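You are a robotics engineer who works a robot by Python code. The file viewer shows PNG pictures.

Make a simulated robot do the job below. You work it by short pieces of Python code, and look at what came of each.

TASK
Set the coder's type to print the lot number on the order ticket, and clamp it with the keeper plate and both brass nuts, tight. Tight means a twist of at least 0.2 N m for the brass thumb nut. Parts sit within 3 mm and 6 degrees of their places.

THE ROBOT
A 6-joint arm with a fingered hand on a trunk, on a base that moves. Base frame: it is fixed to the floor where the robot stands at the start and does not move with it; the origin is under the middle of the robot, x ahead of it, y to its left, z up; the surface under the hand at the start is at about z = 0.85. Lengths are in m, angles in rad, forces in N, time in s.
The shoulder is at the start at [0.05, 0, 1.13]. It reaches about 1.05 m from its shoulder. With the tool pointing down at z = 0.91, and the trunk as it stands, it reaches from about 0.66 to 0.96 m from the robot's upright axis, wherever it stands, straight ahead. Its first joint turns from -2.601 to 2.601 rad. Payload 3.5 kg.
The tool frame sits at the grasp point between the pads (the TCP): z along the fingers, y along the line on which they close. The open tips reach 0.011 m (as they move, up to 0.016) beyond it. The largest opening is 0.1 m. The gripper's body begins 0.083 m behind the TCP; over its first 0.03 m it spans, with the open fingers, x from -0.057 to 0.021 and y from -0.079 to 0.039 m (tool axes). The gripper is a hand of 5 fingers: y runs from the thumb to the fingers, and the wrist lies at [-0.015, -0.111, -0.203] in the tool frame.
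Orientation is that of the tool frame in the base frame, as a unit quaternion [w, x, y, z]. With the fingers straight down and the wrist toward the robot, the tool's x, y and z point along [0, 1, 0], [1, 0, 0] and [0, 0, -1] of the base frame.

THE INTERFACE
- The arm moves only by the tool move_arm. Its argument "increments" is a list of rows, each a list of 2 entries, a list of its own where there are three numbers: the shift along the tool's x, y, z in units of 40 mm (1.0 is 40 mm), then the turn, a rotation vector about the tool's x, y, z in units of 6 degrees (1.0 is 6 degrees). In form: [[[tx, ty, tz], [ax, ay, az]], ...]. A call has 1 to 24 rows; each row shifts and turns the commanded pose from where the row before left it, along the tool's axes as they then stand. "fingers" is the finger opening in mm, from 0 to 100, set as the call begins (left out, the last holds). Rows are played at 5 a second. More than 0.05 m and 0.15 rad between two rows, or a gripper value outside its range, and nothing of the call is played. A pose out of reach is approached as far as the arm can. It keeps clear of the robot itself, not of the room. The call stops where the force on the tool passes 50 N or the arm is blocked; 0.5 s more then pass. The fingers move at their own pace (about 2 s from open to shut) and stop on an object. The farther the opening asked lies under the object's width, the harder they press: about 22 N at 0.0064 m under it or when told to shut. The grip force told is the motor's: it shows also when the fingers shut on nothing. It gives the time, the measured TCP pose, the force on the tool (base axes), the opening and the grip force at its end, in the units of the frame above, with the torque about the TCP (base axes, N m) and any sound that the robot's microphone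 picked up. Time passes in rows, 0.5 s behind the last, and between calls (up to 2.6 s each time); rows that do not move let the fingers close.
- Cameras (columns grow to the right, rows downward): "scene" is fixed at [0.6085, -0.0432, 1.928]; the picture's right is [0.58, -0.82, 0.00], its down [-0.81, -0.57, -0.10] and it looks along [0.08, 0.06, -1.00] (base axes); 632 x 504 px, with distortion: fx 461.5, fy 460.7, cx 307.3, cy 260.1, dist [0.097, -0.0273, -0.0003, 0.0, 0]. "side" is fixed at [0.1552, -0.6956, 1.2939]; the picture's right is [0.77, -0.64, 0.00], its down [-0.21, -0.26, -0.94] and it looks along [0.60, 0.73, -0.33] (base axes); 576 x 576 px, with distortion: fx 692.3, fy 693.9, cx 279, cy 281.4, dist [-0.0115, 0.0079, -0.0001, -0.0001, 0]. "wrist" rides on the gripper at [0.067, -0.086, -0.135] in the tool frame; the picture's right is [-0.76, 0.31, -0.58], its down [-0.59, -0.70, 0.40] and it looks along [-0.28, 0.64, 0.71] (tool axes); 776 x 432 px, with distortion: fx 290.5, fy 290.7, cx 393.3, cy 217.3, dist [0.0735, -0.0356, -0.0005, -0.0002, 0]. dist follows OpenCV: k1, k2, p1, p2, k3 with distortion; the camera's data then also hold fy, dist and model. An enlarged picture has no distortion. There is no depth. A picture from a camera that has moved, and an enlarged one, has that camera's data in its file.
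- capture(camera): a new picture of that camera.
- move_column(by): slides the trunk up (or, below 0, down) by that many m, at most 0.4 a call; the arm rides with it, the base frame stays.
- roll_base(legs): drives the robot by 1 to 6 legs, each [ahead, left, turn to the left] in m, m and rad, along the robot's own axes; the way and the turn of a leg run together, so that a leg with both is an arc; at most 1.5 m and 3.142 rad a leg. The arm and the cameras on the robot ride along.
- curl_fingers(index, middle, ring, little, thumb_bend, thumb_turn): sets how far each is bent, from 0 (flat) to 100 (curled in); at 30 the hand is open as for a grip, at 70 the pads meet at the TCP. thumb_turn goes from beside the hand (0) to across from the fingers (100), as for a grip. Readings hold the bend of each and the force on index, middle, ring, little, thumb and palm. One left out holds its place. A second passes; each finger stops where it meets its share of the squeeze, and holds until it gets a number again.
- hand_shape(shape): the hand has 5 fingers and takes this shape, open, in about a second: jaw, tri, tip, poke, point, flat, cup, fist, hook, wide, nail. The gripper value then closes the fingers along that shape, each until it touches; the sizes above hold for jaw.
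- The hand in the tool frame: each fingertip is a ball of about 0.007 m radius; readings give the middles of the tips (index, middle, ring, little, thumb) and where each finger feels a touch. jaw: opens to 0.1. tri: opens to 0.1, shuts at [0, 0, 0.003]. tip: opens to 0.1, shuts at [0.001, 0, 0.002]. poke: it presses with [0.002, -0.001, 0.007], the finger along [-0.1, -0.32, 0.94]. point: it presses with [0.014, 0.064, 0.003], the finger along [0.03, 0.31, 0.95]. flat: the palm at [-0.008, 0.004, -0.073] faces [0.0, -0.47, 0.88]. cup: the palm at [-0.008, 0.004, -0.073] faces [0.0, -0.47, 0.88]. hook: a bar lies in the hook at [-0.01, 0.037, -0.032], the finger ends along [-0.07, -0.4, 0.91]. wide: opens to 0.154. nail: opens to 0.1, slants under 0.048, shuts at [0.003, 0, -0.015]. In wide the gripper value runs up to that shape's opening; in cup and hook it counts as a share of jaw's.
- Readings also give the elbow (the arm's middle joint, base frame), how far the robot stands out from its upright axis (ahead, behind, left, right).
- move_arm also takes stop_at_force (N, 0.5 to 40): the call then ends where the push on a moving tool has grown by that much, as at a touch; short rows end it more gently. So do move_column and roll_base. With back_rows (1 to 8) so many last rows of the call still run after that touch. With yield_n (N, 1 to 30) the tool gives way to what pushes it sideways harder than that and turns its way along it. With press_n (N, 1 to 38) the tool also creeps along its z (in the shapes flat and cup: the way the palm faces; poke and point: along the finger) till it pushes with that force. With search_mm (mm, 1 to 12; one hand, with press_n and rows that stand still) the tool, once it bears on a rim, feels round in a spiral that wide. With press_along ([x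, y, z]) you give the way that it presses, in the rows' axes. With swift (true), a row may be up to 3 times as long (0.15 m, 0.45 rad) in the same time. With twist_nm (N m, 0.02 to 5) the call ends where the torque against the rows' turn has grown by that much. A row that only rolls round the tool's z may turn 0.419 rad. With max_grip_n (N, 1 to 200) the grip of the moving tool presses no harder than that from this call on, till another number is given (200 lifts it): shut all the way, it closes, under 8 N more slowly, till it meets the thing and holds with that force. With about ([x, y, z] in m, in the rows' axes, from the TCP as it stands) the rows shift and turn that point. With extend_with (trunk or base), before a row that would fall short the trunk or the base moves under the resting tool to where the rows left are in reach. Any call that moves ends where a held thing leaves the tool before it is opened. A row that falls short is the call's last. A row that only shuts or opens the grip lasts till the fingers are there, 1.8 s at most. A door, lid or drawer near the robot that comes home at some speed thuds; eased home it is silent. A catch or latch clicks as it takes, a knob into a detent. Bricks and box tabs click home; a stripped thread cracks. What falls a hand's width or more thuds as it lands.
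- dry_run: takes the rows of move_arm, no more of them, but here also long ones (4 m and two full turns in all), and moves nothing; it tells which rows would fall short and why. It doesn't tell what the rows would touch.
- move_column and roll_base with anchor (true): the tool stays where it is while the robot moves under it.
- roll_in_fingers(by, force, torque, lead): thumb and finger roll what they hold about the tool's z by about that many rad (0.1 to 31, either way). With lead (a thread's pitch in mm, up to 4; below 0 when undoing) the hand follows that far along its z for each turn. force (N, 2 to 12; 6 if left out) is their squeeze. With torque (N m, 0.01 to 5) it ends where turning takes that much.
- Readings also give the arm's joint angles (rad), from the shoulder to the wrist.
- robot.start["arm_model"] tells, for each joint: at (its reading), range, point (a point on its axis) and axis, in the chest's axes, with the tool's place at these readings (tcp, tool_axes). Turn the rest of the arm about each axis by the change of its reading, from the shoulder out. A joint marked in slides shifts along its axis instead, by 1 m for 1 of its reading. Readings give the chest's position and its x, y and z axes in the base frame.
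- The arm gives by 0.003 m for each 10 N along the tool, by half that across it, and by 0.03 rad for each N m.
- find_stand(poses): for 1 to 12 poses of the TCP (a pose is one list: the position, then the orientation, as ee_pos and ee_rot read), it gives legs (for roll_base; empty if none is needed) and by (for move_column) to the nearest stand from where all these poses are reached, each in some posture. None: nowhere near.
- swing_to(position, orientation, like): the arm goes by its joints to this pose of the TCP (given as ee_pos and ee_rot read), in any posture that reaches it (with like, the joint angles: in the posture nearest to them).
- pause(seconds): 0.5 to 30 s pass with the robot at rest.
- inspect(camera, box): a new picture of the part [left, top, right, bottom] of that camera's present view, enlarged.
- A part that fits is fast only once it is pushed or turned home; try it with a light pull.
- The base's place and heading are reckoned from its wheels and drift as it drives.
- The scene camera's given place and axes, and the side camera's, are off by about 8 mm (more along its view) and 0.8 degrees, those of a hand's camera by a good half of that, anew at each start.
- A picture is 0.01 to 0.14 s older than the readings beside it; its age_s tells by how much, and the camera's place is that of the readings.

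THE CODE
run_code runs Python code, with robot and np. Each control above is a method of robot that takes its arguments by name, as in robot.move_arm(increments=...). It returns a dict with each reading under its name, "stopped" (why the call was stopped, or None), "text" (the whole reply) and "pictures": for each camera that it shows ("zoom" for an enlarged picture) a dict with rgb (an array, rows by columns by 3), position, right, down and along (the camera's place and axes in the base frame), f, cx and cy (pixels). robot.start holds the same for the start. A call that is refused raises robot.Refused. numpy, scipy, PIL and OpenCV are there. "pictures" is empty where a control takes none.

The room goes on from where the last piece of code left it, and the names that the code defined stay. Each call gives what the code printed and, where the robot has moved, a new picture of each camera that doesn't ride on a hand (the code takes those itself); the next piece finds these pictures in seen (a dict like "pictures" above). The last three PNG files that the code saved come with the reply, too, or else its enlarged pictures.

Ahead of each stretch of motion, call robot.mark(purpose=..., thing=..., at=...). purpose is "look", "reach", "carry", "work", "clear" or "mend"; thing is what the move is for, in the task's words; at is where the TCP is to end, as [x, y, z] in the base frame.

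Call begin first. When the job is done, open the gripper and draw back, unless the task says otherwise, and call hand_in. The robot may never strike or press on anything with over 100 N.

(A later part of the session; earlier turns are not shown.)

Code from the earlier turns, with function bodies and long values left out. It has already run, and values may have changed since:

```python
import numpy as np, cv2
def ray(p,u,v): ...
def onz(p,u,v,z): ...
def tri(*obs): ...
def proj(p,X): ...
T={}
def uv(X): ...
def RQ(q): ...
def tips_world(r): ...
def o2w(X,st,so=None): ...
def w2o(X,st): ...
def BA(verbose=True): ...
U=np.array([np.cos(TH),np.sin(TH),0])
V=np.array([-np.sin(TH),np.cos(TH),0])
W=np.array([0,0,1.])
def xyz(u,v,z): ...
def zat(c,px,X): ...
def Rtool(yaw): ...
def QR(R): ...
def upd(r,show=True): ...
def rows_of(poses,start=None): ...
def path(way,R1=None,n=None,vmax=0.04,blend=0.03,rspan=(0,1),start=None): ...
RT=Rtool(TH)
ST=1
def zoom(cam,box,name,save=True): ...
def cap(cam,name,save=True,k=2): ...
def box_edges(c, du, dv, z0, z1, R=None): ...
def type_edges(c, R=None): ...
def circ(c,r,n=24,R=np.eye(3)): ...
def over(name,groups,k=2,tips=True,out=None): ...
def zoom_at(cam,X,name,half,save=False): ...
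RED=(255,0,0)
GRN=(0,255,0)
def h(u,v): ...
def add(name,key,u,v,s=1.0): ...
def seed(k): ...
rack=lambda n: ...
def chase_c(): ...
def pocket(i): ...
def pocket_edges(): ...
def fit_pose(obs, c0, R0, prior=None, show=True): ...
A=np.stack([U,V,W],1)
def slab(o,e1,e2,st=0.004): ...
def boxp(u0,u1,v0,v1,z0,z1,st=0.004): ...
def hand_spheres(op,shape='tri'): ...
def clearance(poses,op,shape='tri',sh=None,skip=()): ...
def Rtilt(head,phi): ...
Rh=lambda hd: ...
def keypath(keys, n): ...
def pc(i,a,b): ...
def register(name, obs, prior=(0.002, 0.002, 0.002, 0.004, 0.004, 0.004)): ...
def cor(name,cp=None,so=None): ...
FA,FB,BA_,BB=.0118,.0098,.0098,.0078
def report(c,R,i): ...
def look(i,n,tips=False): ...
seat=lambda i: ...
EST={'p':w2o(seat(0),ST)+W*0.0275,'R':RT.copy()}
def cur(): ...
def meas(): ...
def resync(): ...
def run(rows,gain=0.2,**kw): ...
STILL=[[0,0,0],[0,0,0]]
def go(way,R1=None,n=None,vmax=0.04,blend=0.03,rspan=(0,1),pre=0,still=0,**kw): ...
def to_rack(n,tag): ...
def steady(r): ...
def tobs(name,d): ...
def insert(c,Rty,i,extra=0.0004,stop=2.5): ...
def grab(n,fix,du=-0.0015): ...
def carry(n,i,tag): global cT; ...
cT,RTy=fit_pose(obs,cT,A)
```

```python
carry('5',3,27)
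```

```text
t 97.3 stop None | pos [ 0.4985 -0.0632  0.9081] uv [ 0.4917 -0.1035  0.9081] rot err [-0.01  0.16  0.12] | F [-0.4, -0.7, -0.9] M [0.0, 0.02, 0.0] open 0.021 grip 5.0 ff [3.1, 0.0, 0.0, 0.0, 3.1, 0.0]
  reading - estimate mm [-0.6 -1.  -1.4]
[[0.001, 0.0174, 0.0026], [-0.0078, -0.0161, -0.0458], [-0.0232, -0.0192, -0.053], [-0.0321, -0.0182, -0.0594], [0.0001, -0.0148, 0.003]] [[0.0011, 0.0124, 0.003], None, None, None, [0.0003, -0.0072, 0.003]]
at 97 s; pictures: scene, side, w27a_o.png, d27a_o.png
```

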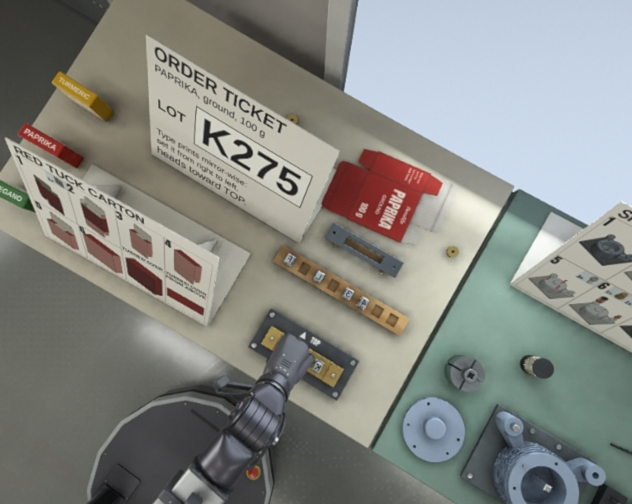

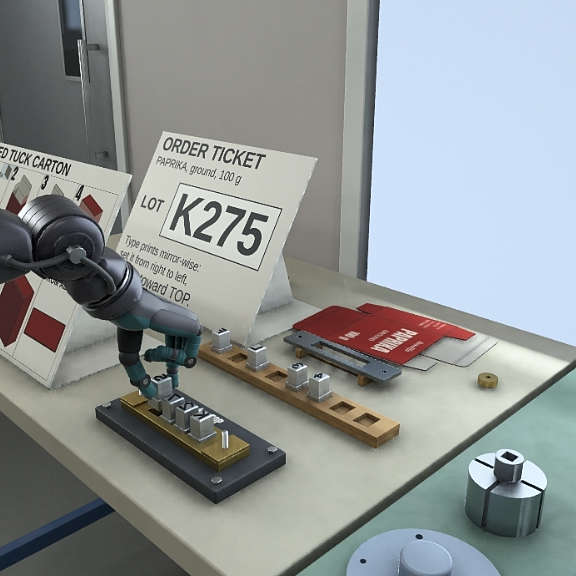

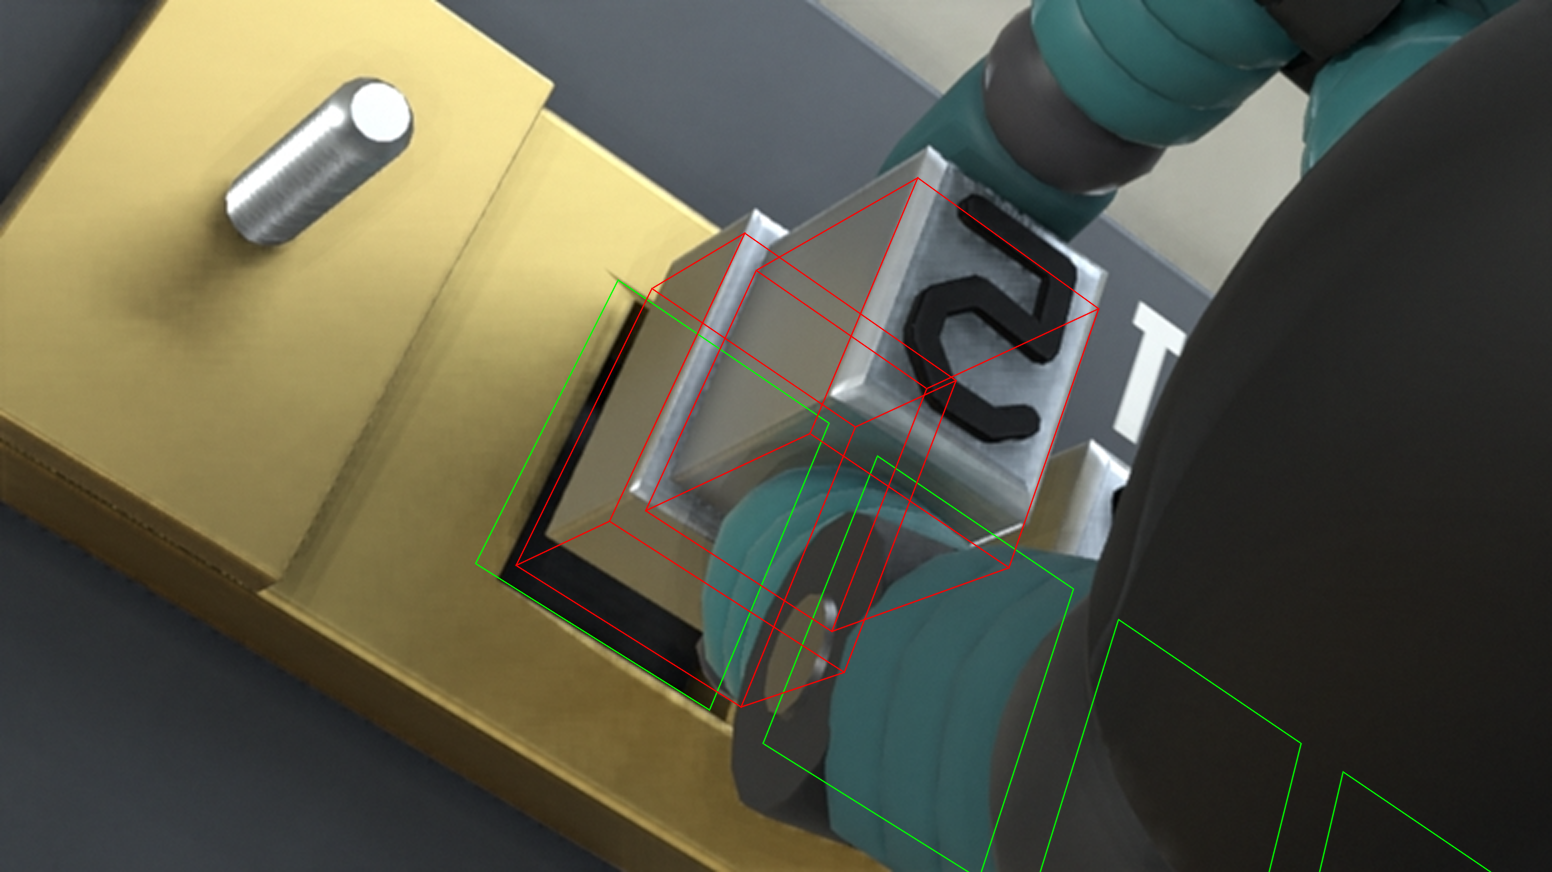

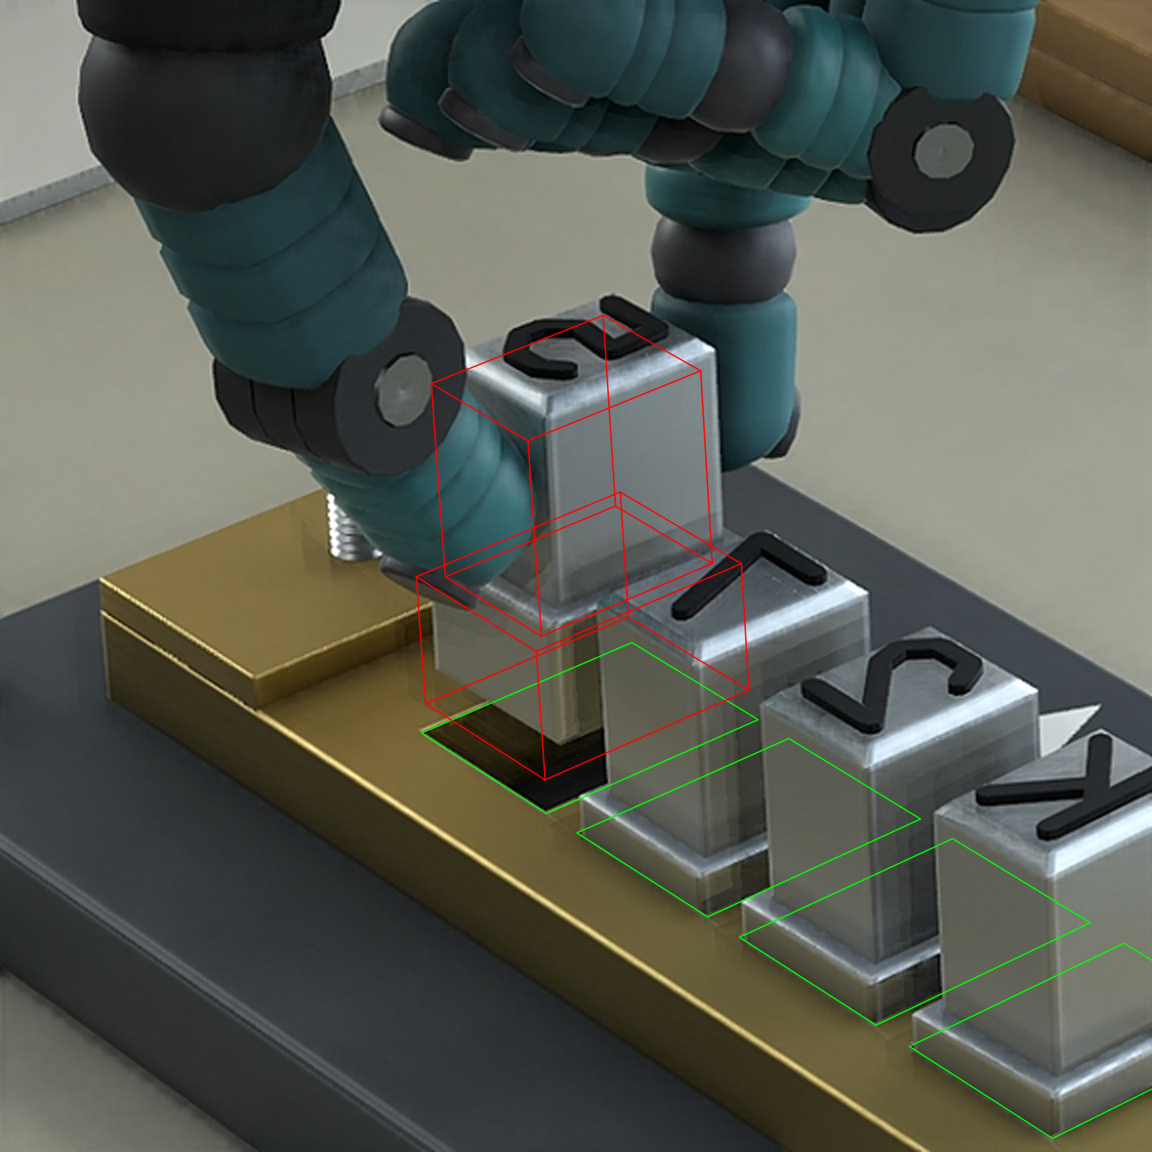

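```python
register('w27a',[(pc(3,1,1),*h(637,299)),(pc(3,-1,1),*h(499,580)),(T['studLtop'],*h(380,112)),(seat(2)+A@np.array([BA_,BB,.0347]),*h(1092,440))],prior=(.002,.002,.0012,.003,.003,.003))
register('d27a',[(pc(3,-1,1),*h(421,733)),(pc(3,-1,-1),*h(547,812)),(pc(2,-1,-1),*h(708,917)),(pc(1,-1,-1),*h(876,1025)),(pc(0,-1,-1),*h(1053,1138))],prior=(.001,)*6)
obs=tobs('w27a',dict(bnl=(545,535),sfl=(756,208),snl=(628,490),tfl=(929,146),tnl=(829,393),tfr=(1107,272),tnr=(1025,524)))+tobs('d27a',dict(bnl=(436,667),bnr=(561,746),snr=(555,620),tnr=(549,410),tfr=(715,346)))
cT,RTy=fit_pose(obs,cT,A);report(cT,RTy,3)
g=[(pocket_edges(),GRN),(type_edges(cT,RTy),RED)]
over('w27a',g,tips=False);over('d27a',g,tips=False)
```

```text
w27a fix [-0.0005  0.0024  0.0014  0.0027  0.0008 -0.0031] res [-0.6 -0.4 -0.9  0.4  1.  -0.7  0.4  0.7]
d27a fix [-0.      0.0001 -0.     -0.     -0.     -0.    ] res [ 0.3 -0.2 -0.2  0.5 -0.1 -0.2  0.2 -0.1 -0.1  0. ]
res [ 0.6 -1.  -0.3  0.1  3.3 -1.  -0.1  1.   2.7  0.6 -1.6 -0.9  0.5 -2.5  1.1  2.5 -1.8 -0.9 -2.1  1.2 -1.8  1.5 -1.9  0.2]
foot minus pocket rim (u,v,z) mm [1.84 1.13 5.01] turn about u,v,z deg [0.16 0.88 1.17]
at 97 s; pictures: w27a_o.png, d27a_o.png
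```

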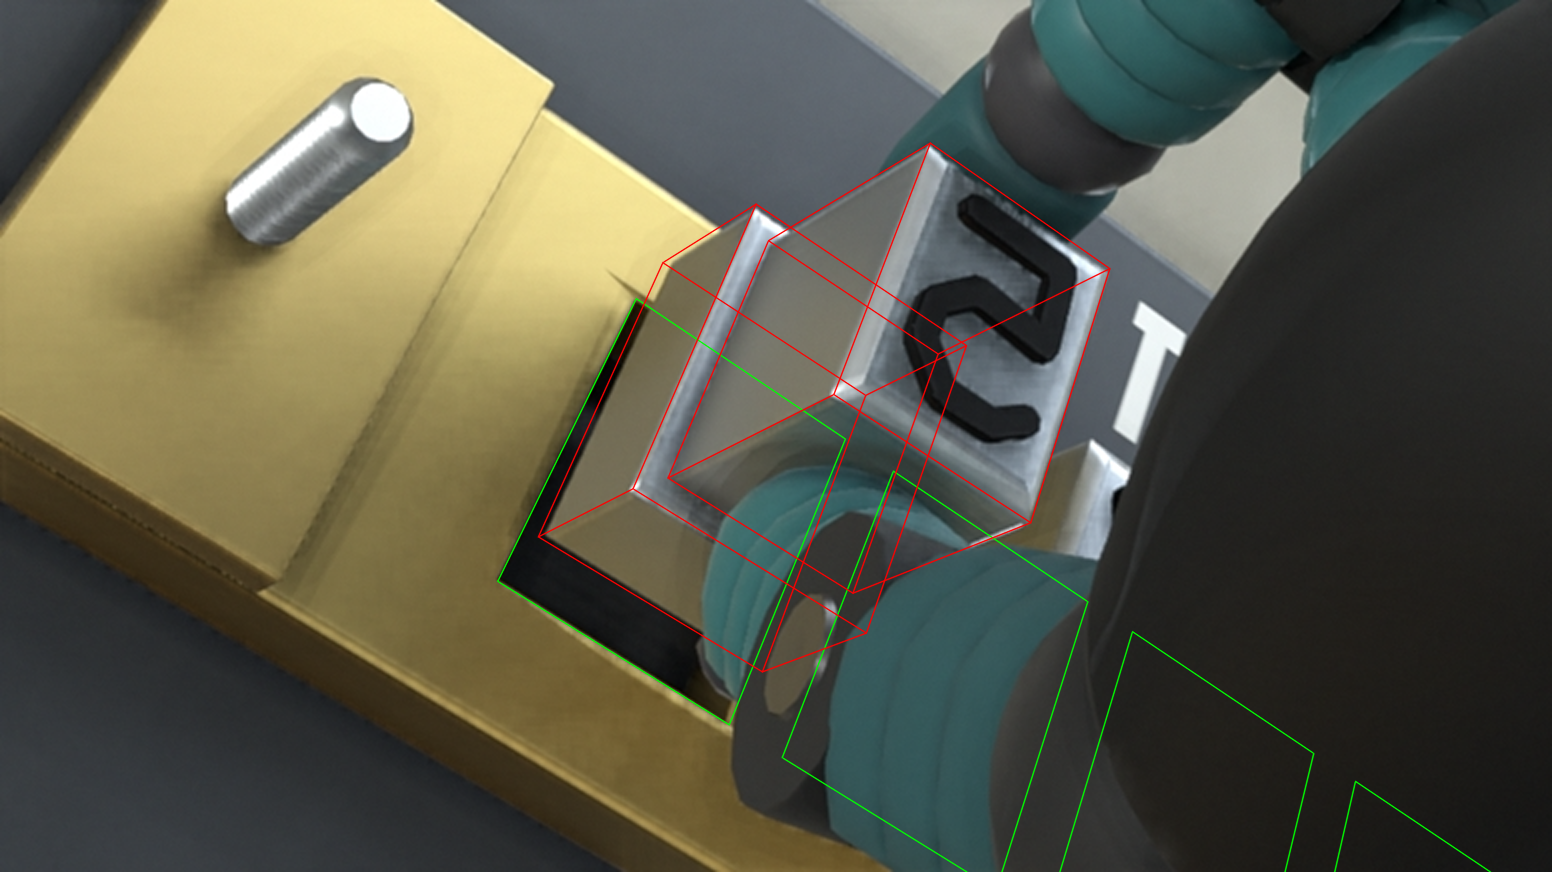

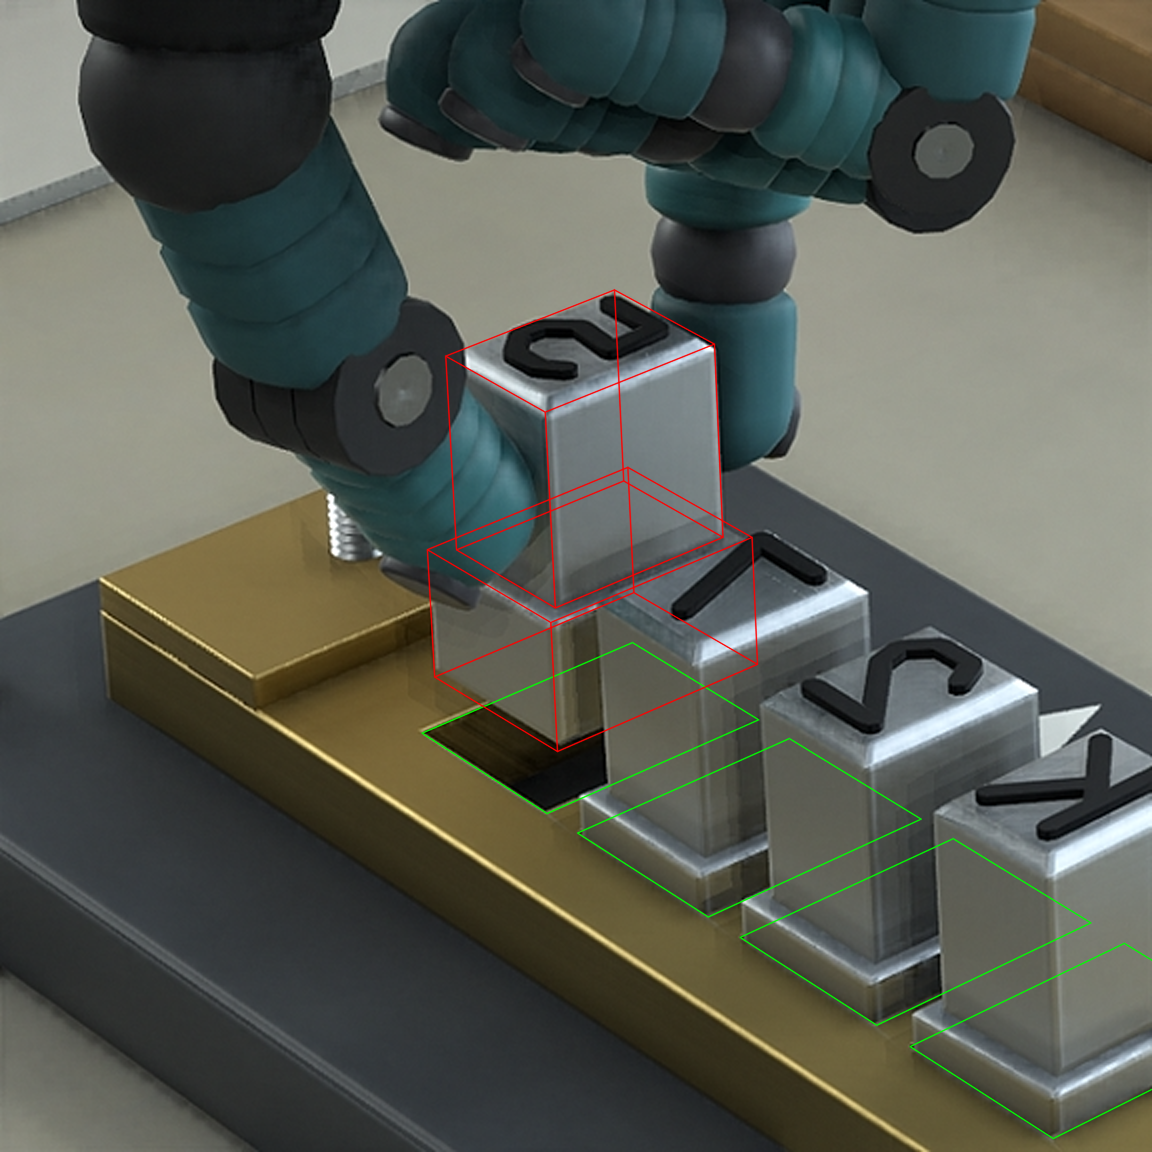

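```python
r=insert(cT,RTy,3,extra=0.0002)
look(3,28)
over('d28a',[(pocket_edges(),GRN),(type_edges(seat(3)),RED)],tips=False)
zoom_at('scene',(T['kholeL']+T['kholeR'])/2,'s28k',52,save=True)
```

```text
t 98.9 stop None | pos [ 0.4971 -0.0627  0.895 ] uv [ 0.4904 -0.1029  0.895 ] rot err [-0.04 -0.89 -0.93] | F [-0.3, 0.4, 0.2] M [-0.03, -0.05, 0.0] open 0.021 grip 4.4 ff [3.5, 0.1, 0.1, 0.1, 3.0, 0.1]
  reading - estimate mm [0.3 0.9 0.8]
went down 0.0131 of 0.015 [[0.0012, 0.0123, 0.0037], None, None, None, [-0.0001, -0.0074, 0.0032]]
at 99 s; pictures: scene, side, d28a_o.png, s28k.png
```

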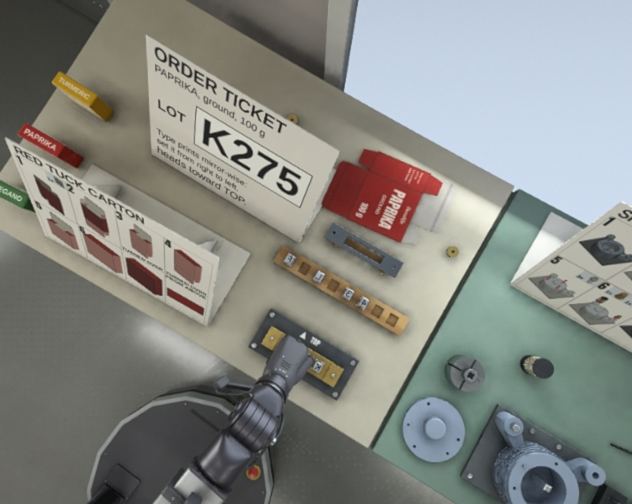

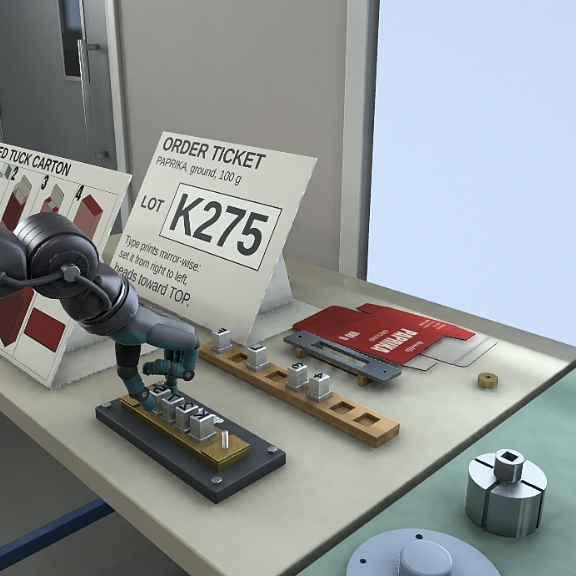

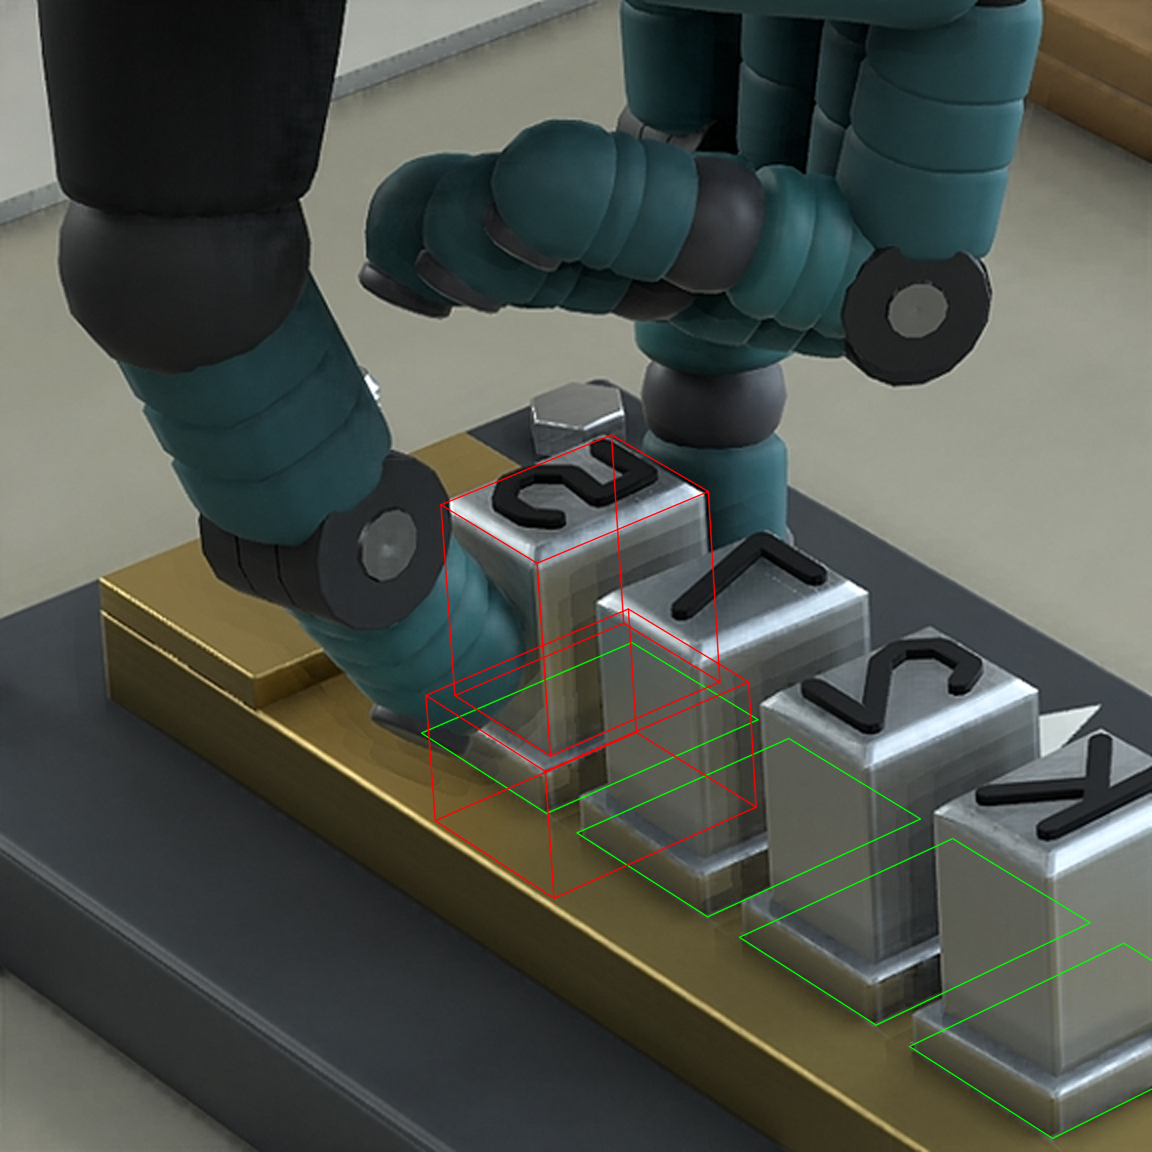

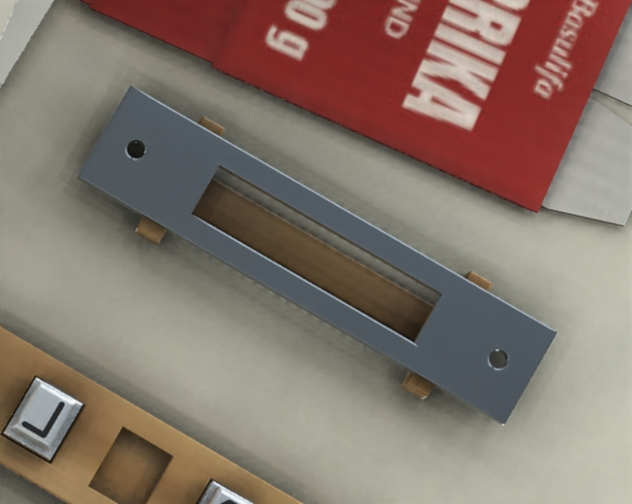

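```python
c=cor('s28k');zk=T['kNL'][2]
for n,p in dict(slotFL=(219,167),slotFR=(442,293),slotNR=(416,344),slotNL=(192,213),FL=(132,86),FR=(557,332),NR=(505,424),NL=(79,176),hL=(136,149),hLa=(125,149),hLb=(147,149),hR=(497,359)).items(): print(n,uv(onz(c,*p,zk)))
KC=(T['kholeL']+T['kholeR'])/2-W*0.006   # middle of the plate's underside
print(uv(KC))
def keeper_edges(c,R=None):
    R_=A if R is None else R
    return box_edges(c,.0395,.1835,0,.006,R)+box_edges(c,.0212,.097,.006,.006,R)+sum([circ(c+R_@np.array([0,s*.078,.006]),.0036,16,R_) for s in(-1,1)],[])
gk=w2o(KC,ST)+W*(0.0016+0.0035)
p,R=cur()
robot.mark(purpose='reach',thing='keeper plate',at=list(map(float,gk)))
r=go([p+W*0.04,gk+W*0.062-U*0.03,gk+W*0.035],RT,n=13,blend=0.03,pre=1,fingers=36)
r=upd(robot.hand_shape(shape='tri'));print(r['fingertips'])
cap('wrist','wcur',save=False)
zoom_at('wrist',KC+V*0.02,'w29a',170)
zoom_at('side',KC+W*.02,'d29a',75)
g=[(keeper_edges(KC),RED)]
over('w29a',g);over('d29a',g)
zoom_at('side',chase_c()+W*.012,'d29b',70,save=True)
```

```text
slotFL [ 0.7792 -0.093   0.8706]
slotFR [ 0.78   -0.1883  0.8706]
slotNR [ 0.7585 -0.1894  0.8706]
slotNL [ 0.7591 -0.093   0.8706]
FL [ 0.7893 -0.0495  0.8706]
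FR [ 0.7889 -0.2324  0.8706]
NR [ 0.7493 -0.2325  0.8706]
NL [ 0.7498 -0.0495  0.8706]
hL [ 0.7694 -0.0628  0.8706]
hLa [ 0.7673 -0.0592  0.8706]
hLb [ 0.7715 -0.0663  0.8706]
hR [ 0.7688 -0.2181  0.8706]
[ 0.7694 -0.1404  0.8646]
t 103.0 stop None | pos [ 0.7762 -0.0791  0.9053] uv [ 0.7672 -0.1419  0.9053] rot err [-0.23 -0.25  0.12] | F [-1.0, -0.7, -0.2] M [0.0, 0.03, 0.0] open 0.0308 grip 0.0 ff [0.0, 0.0, 0.1, 0.0, 0.1, 0.0]
  reading - estimate mm [ 0.4 -0.6  0.6]
t 103.9 stop None | pos [ 0.7761 -0.0792  0.9052] uv [ 0.7671 -0.142   0.9052] rot err [-0.23 -0.25  0.12] | F [0.2, -0.2, -0.3] M [0.01, -0.01, -0.03] open 0.096 grip 0.1 ff [0.0, 0.0, 0.0, 0.0, 0.0, 0.0]
[[0.0075, 0.0549, 0.0], [-0.0093, 0.0506, 0.004], [-0.0247, -0.0176, -0.0414], [-0.0335, -0.0161, -0.0488], [0.0002, -0.0563, 0.0025]]
at 104 s; pictures: scene, side, w29a_o.png, d29a_o.png, d29b.png
```

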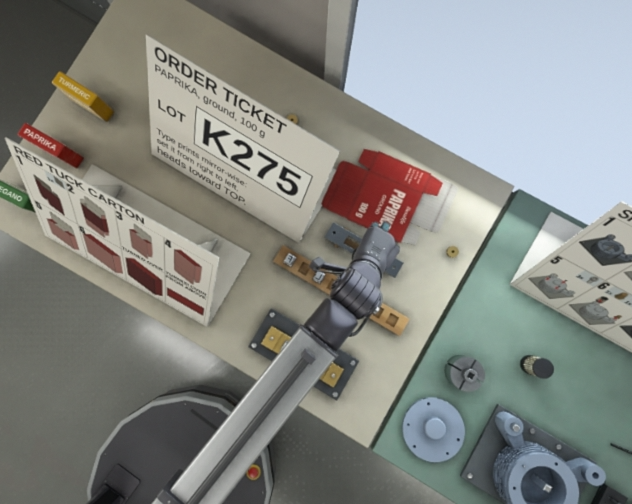

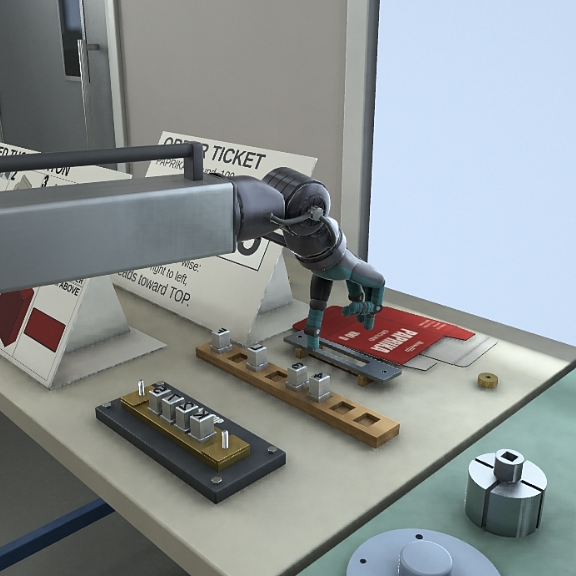

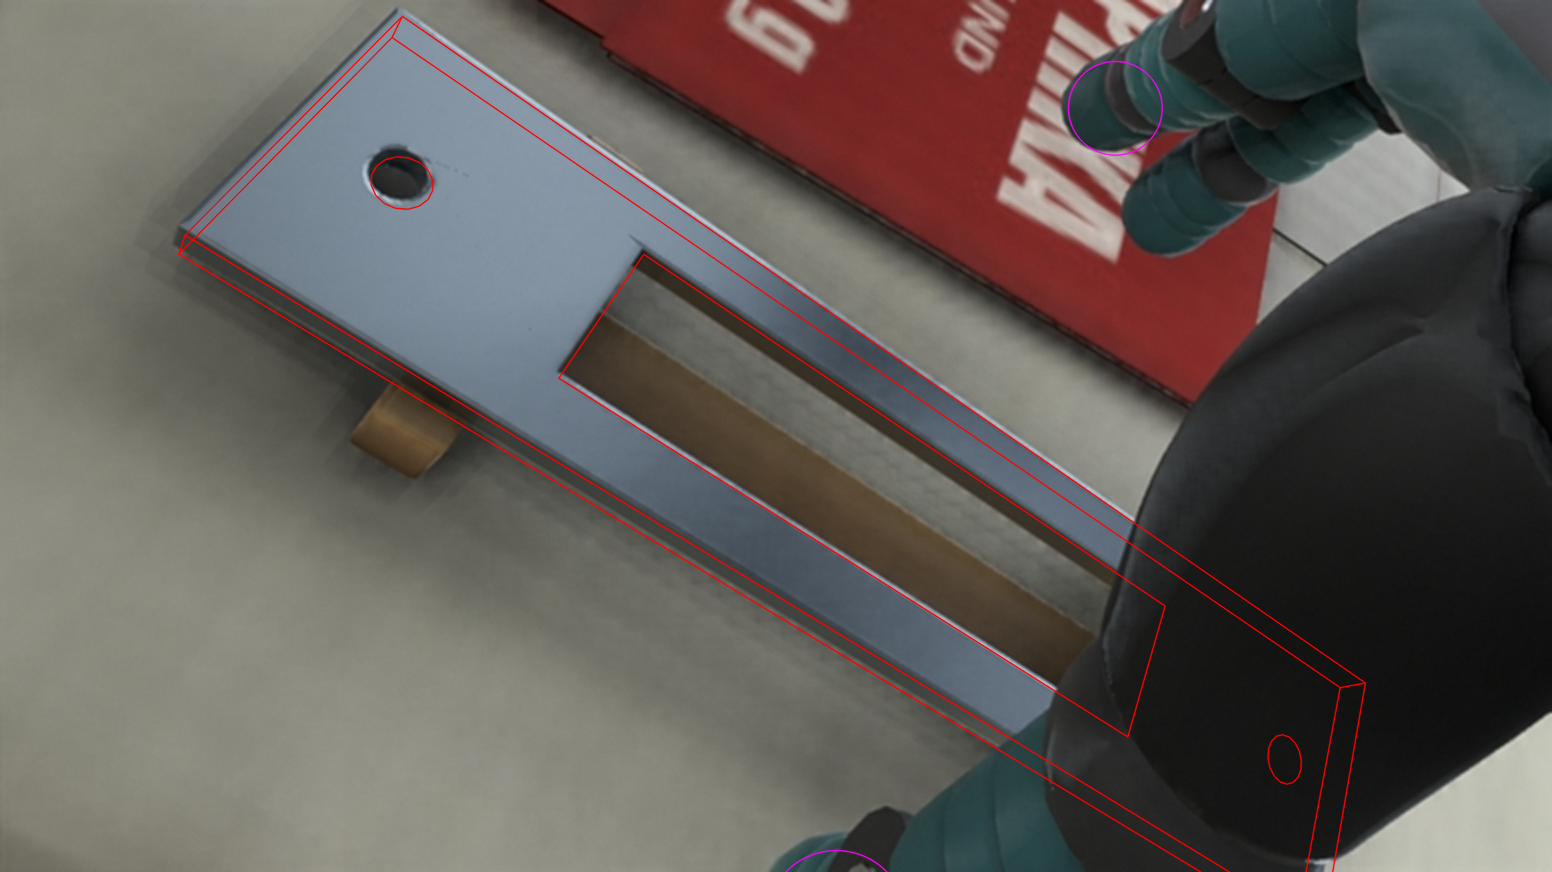

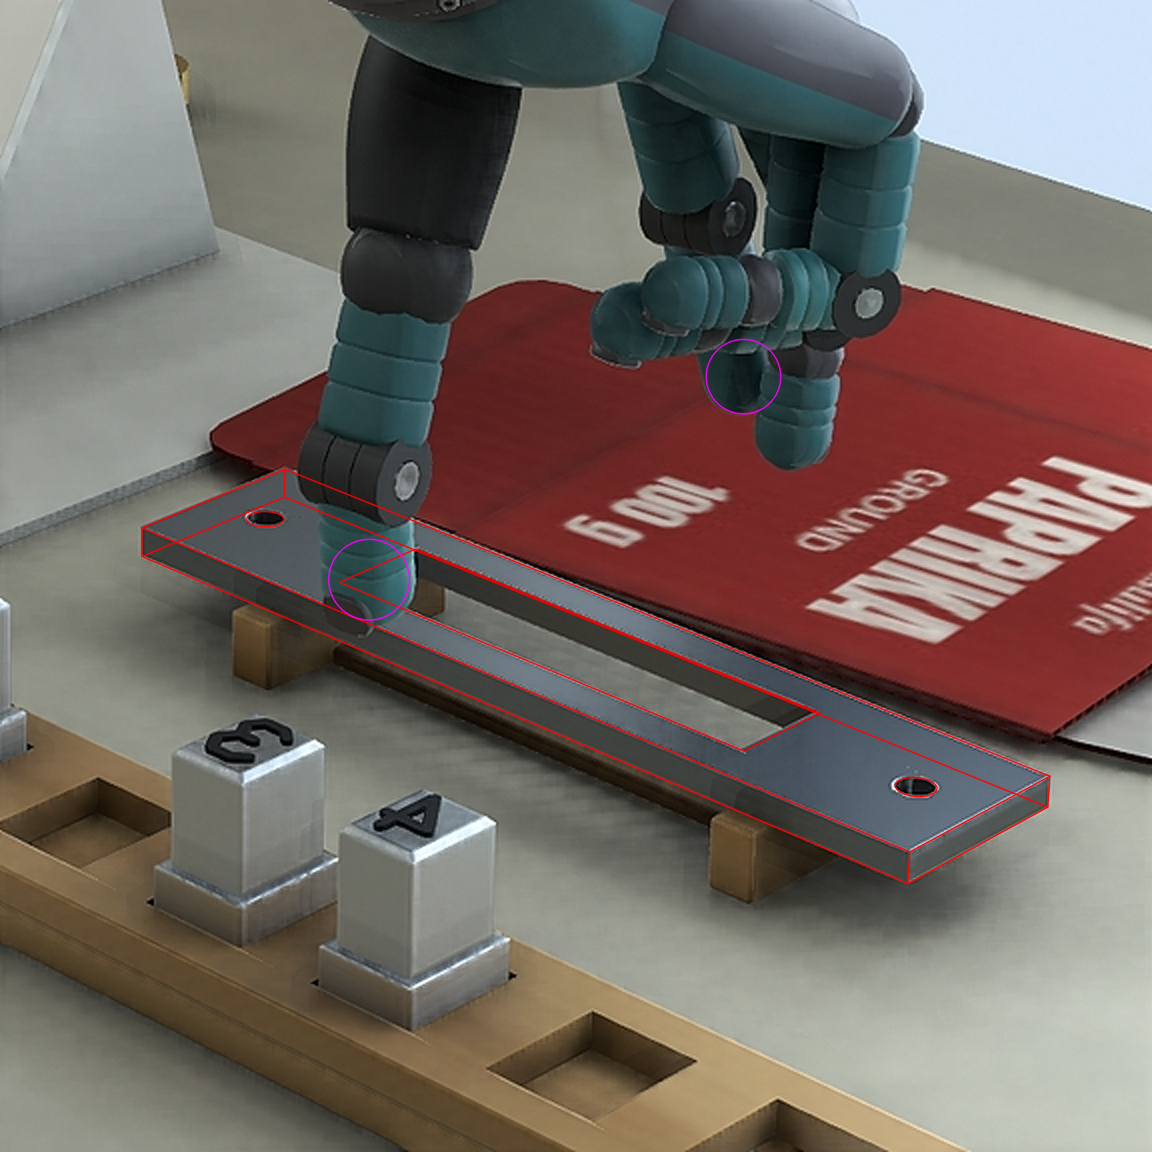

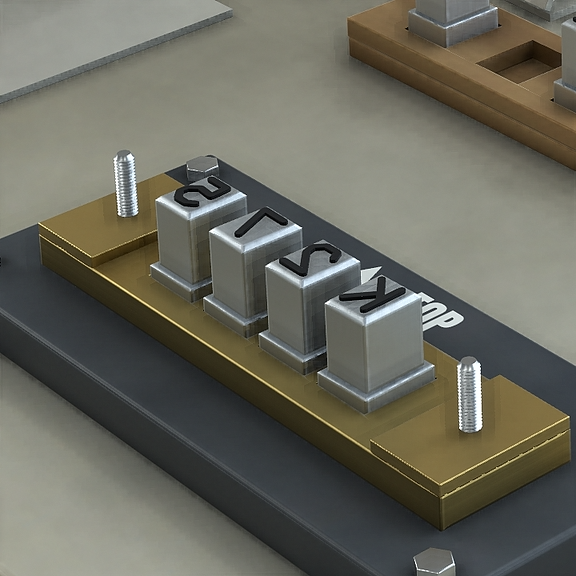

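```python
pm,_=meas();EST['p']=0.5*EST['p']+0.5*(pm+A@np.array([-0.6,-0.8,0])/1000)
r=go([gk],RT,n=6,fingers=54,max_grip_n=12);print(r['fingertips'])
cap('wrist','wcur',save=False)
zoom_at('wrist',KC+V*0.01,'w30a',130)
zoom_at('side',KC+W*.01,'d30a',48)
over('w30a',g);over('d30a',g)
```

```text
t 105.6 stop None | pos [ 0.7767 -0.0767  0.8687] uv [ 0.7679 -0.1395  0.8687] rot err [0.16 0.17 0.12] | F [-1.1, -0.4, -0.7] M [-0.02, -0.02, 0.01] open 0.0537 grip 0.0 ff [0.1, 0.0, 0.0, 0.0, 0.0, 0.1]
  reading - estimate mm [ 1.1  1.8 -1. ]
[[0.0087, 0.0341, 0.0042], [-0.0095, 0.0337, 0.0034], [-0.0247, -0.0176, -0.0414], [-0.0335, -0.0161, -0.0488], [0.0006, -0.0349, 0.0033]]
at 106 s; pictures: scene, side, w30a_o.png, d30a_o.png
```

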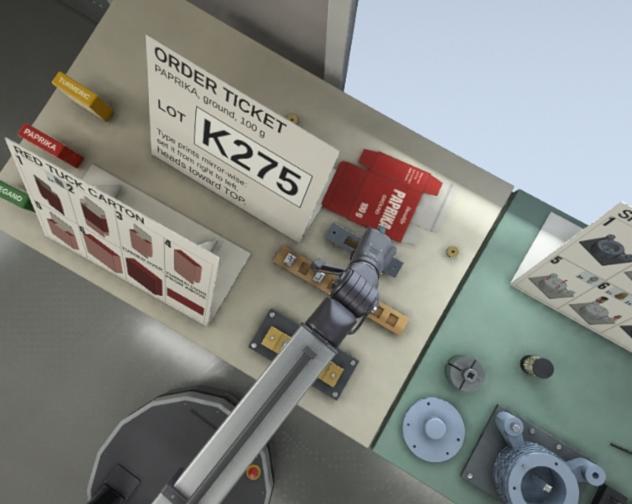

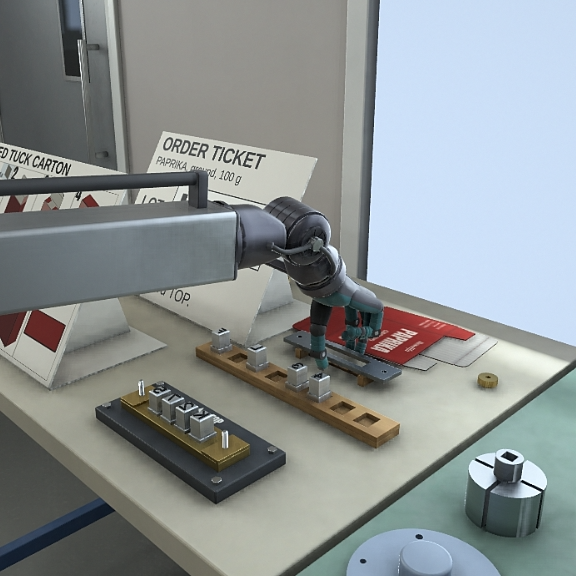

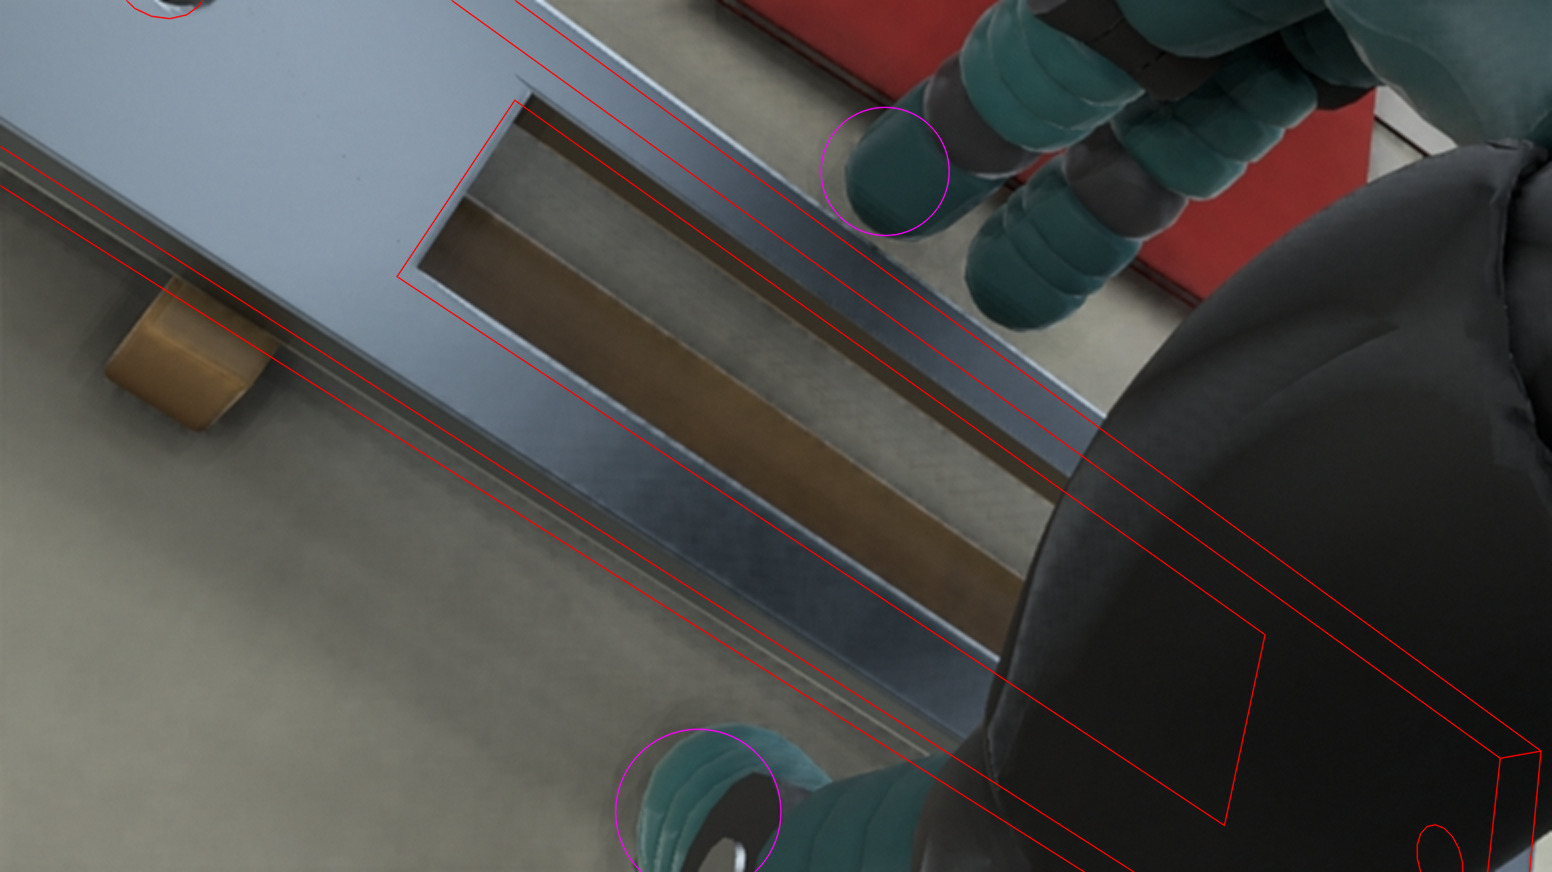

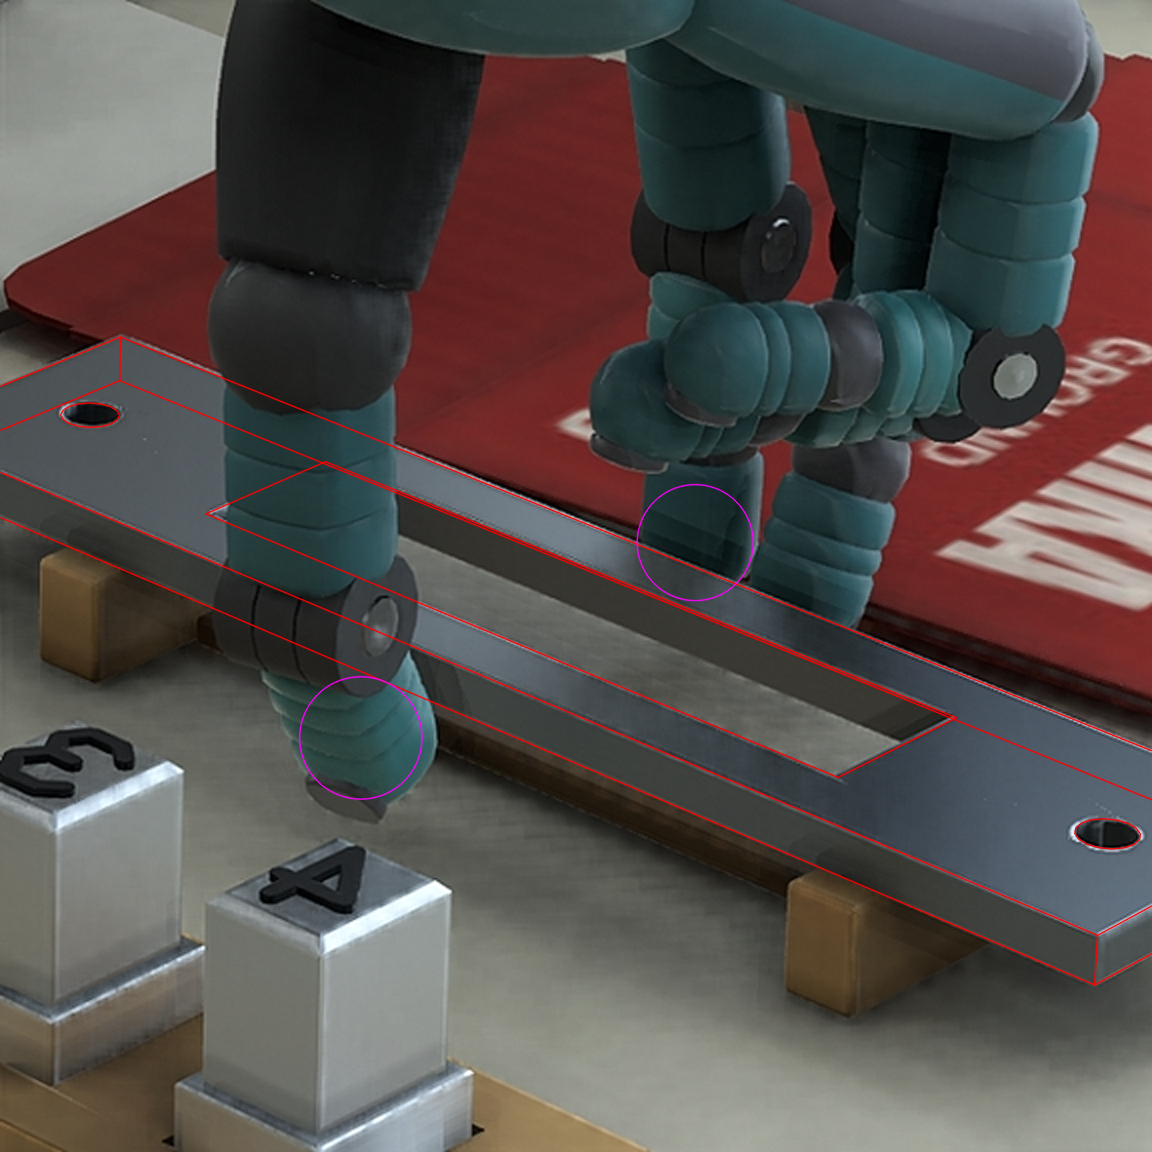

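```python
r=run([STILL]*2,fingers=0,max_grip_n=12);print(r['fingertips'],r.get('touch'))
cap('wrist','wcur',save=False)
zoom_at('side',KC+W*.005,'d31a',68)
over('d31a',g)
```

```text
t 107.5 stop None | pos [ 0.7762 -0.0765  0.8687] uv [ 0.7674 -0.1393  0.8687] rot err [0.24 0.09 0.12] | F [1.3, 0.5, -0.1] M [0.0, -0.02, 0.05] open 0.0347 grip 12.2 ff [5.1, 6.3, 0.0, 0.0, 10.8, 0.0]
  reading - estimate mm [ 0.4  1.6 -0.8]
[[0.0078, 0.0244, 0.0039], [-0.0091, 0.0236, 0.0044], [-0.0229, -0.0195, -0.0474], [-0.0309, -0.0178, -0.0569], [0.0001, -0.0259, 0.0025]] [[0.0077, 0.0184, 0.0035], [-0.0097, 0.0179, 0.0039], None, None, [-0.0006, -0.0207, 0.0032]]
at 108 s; pictures: scene, side, d31a_o.png
```

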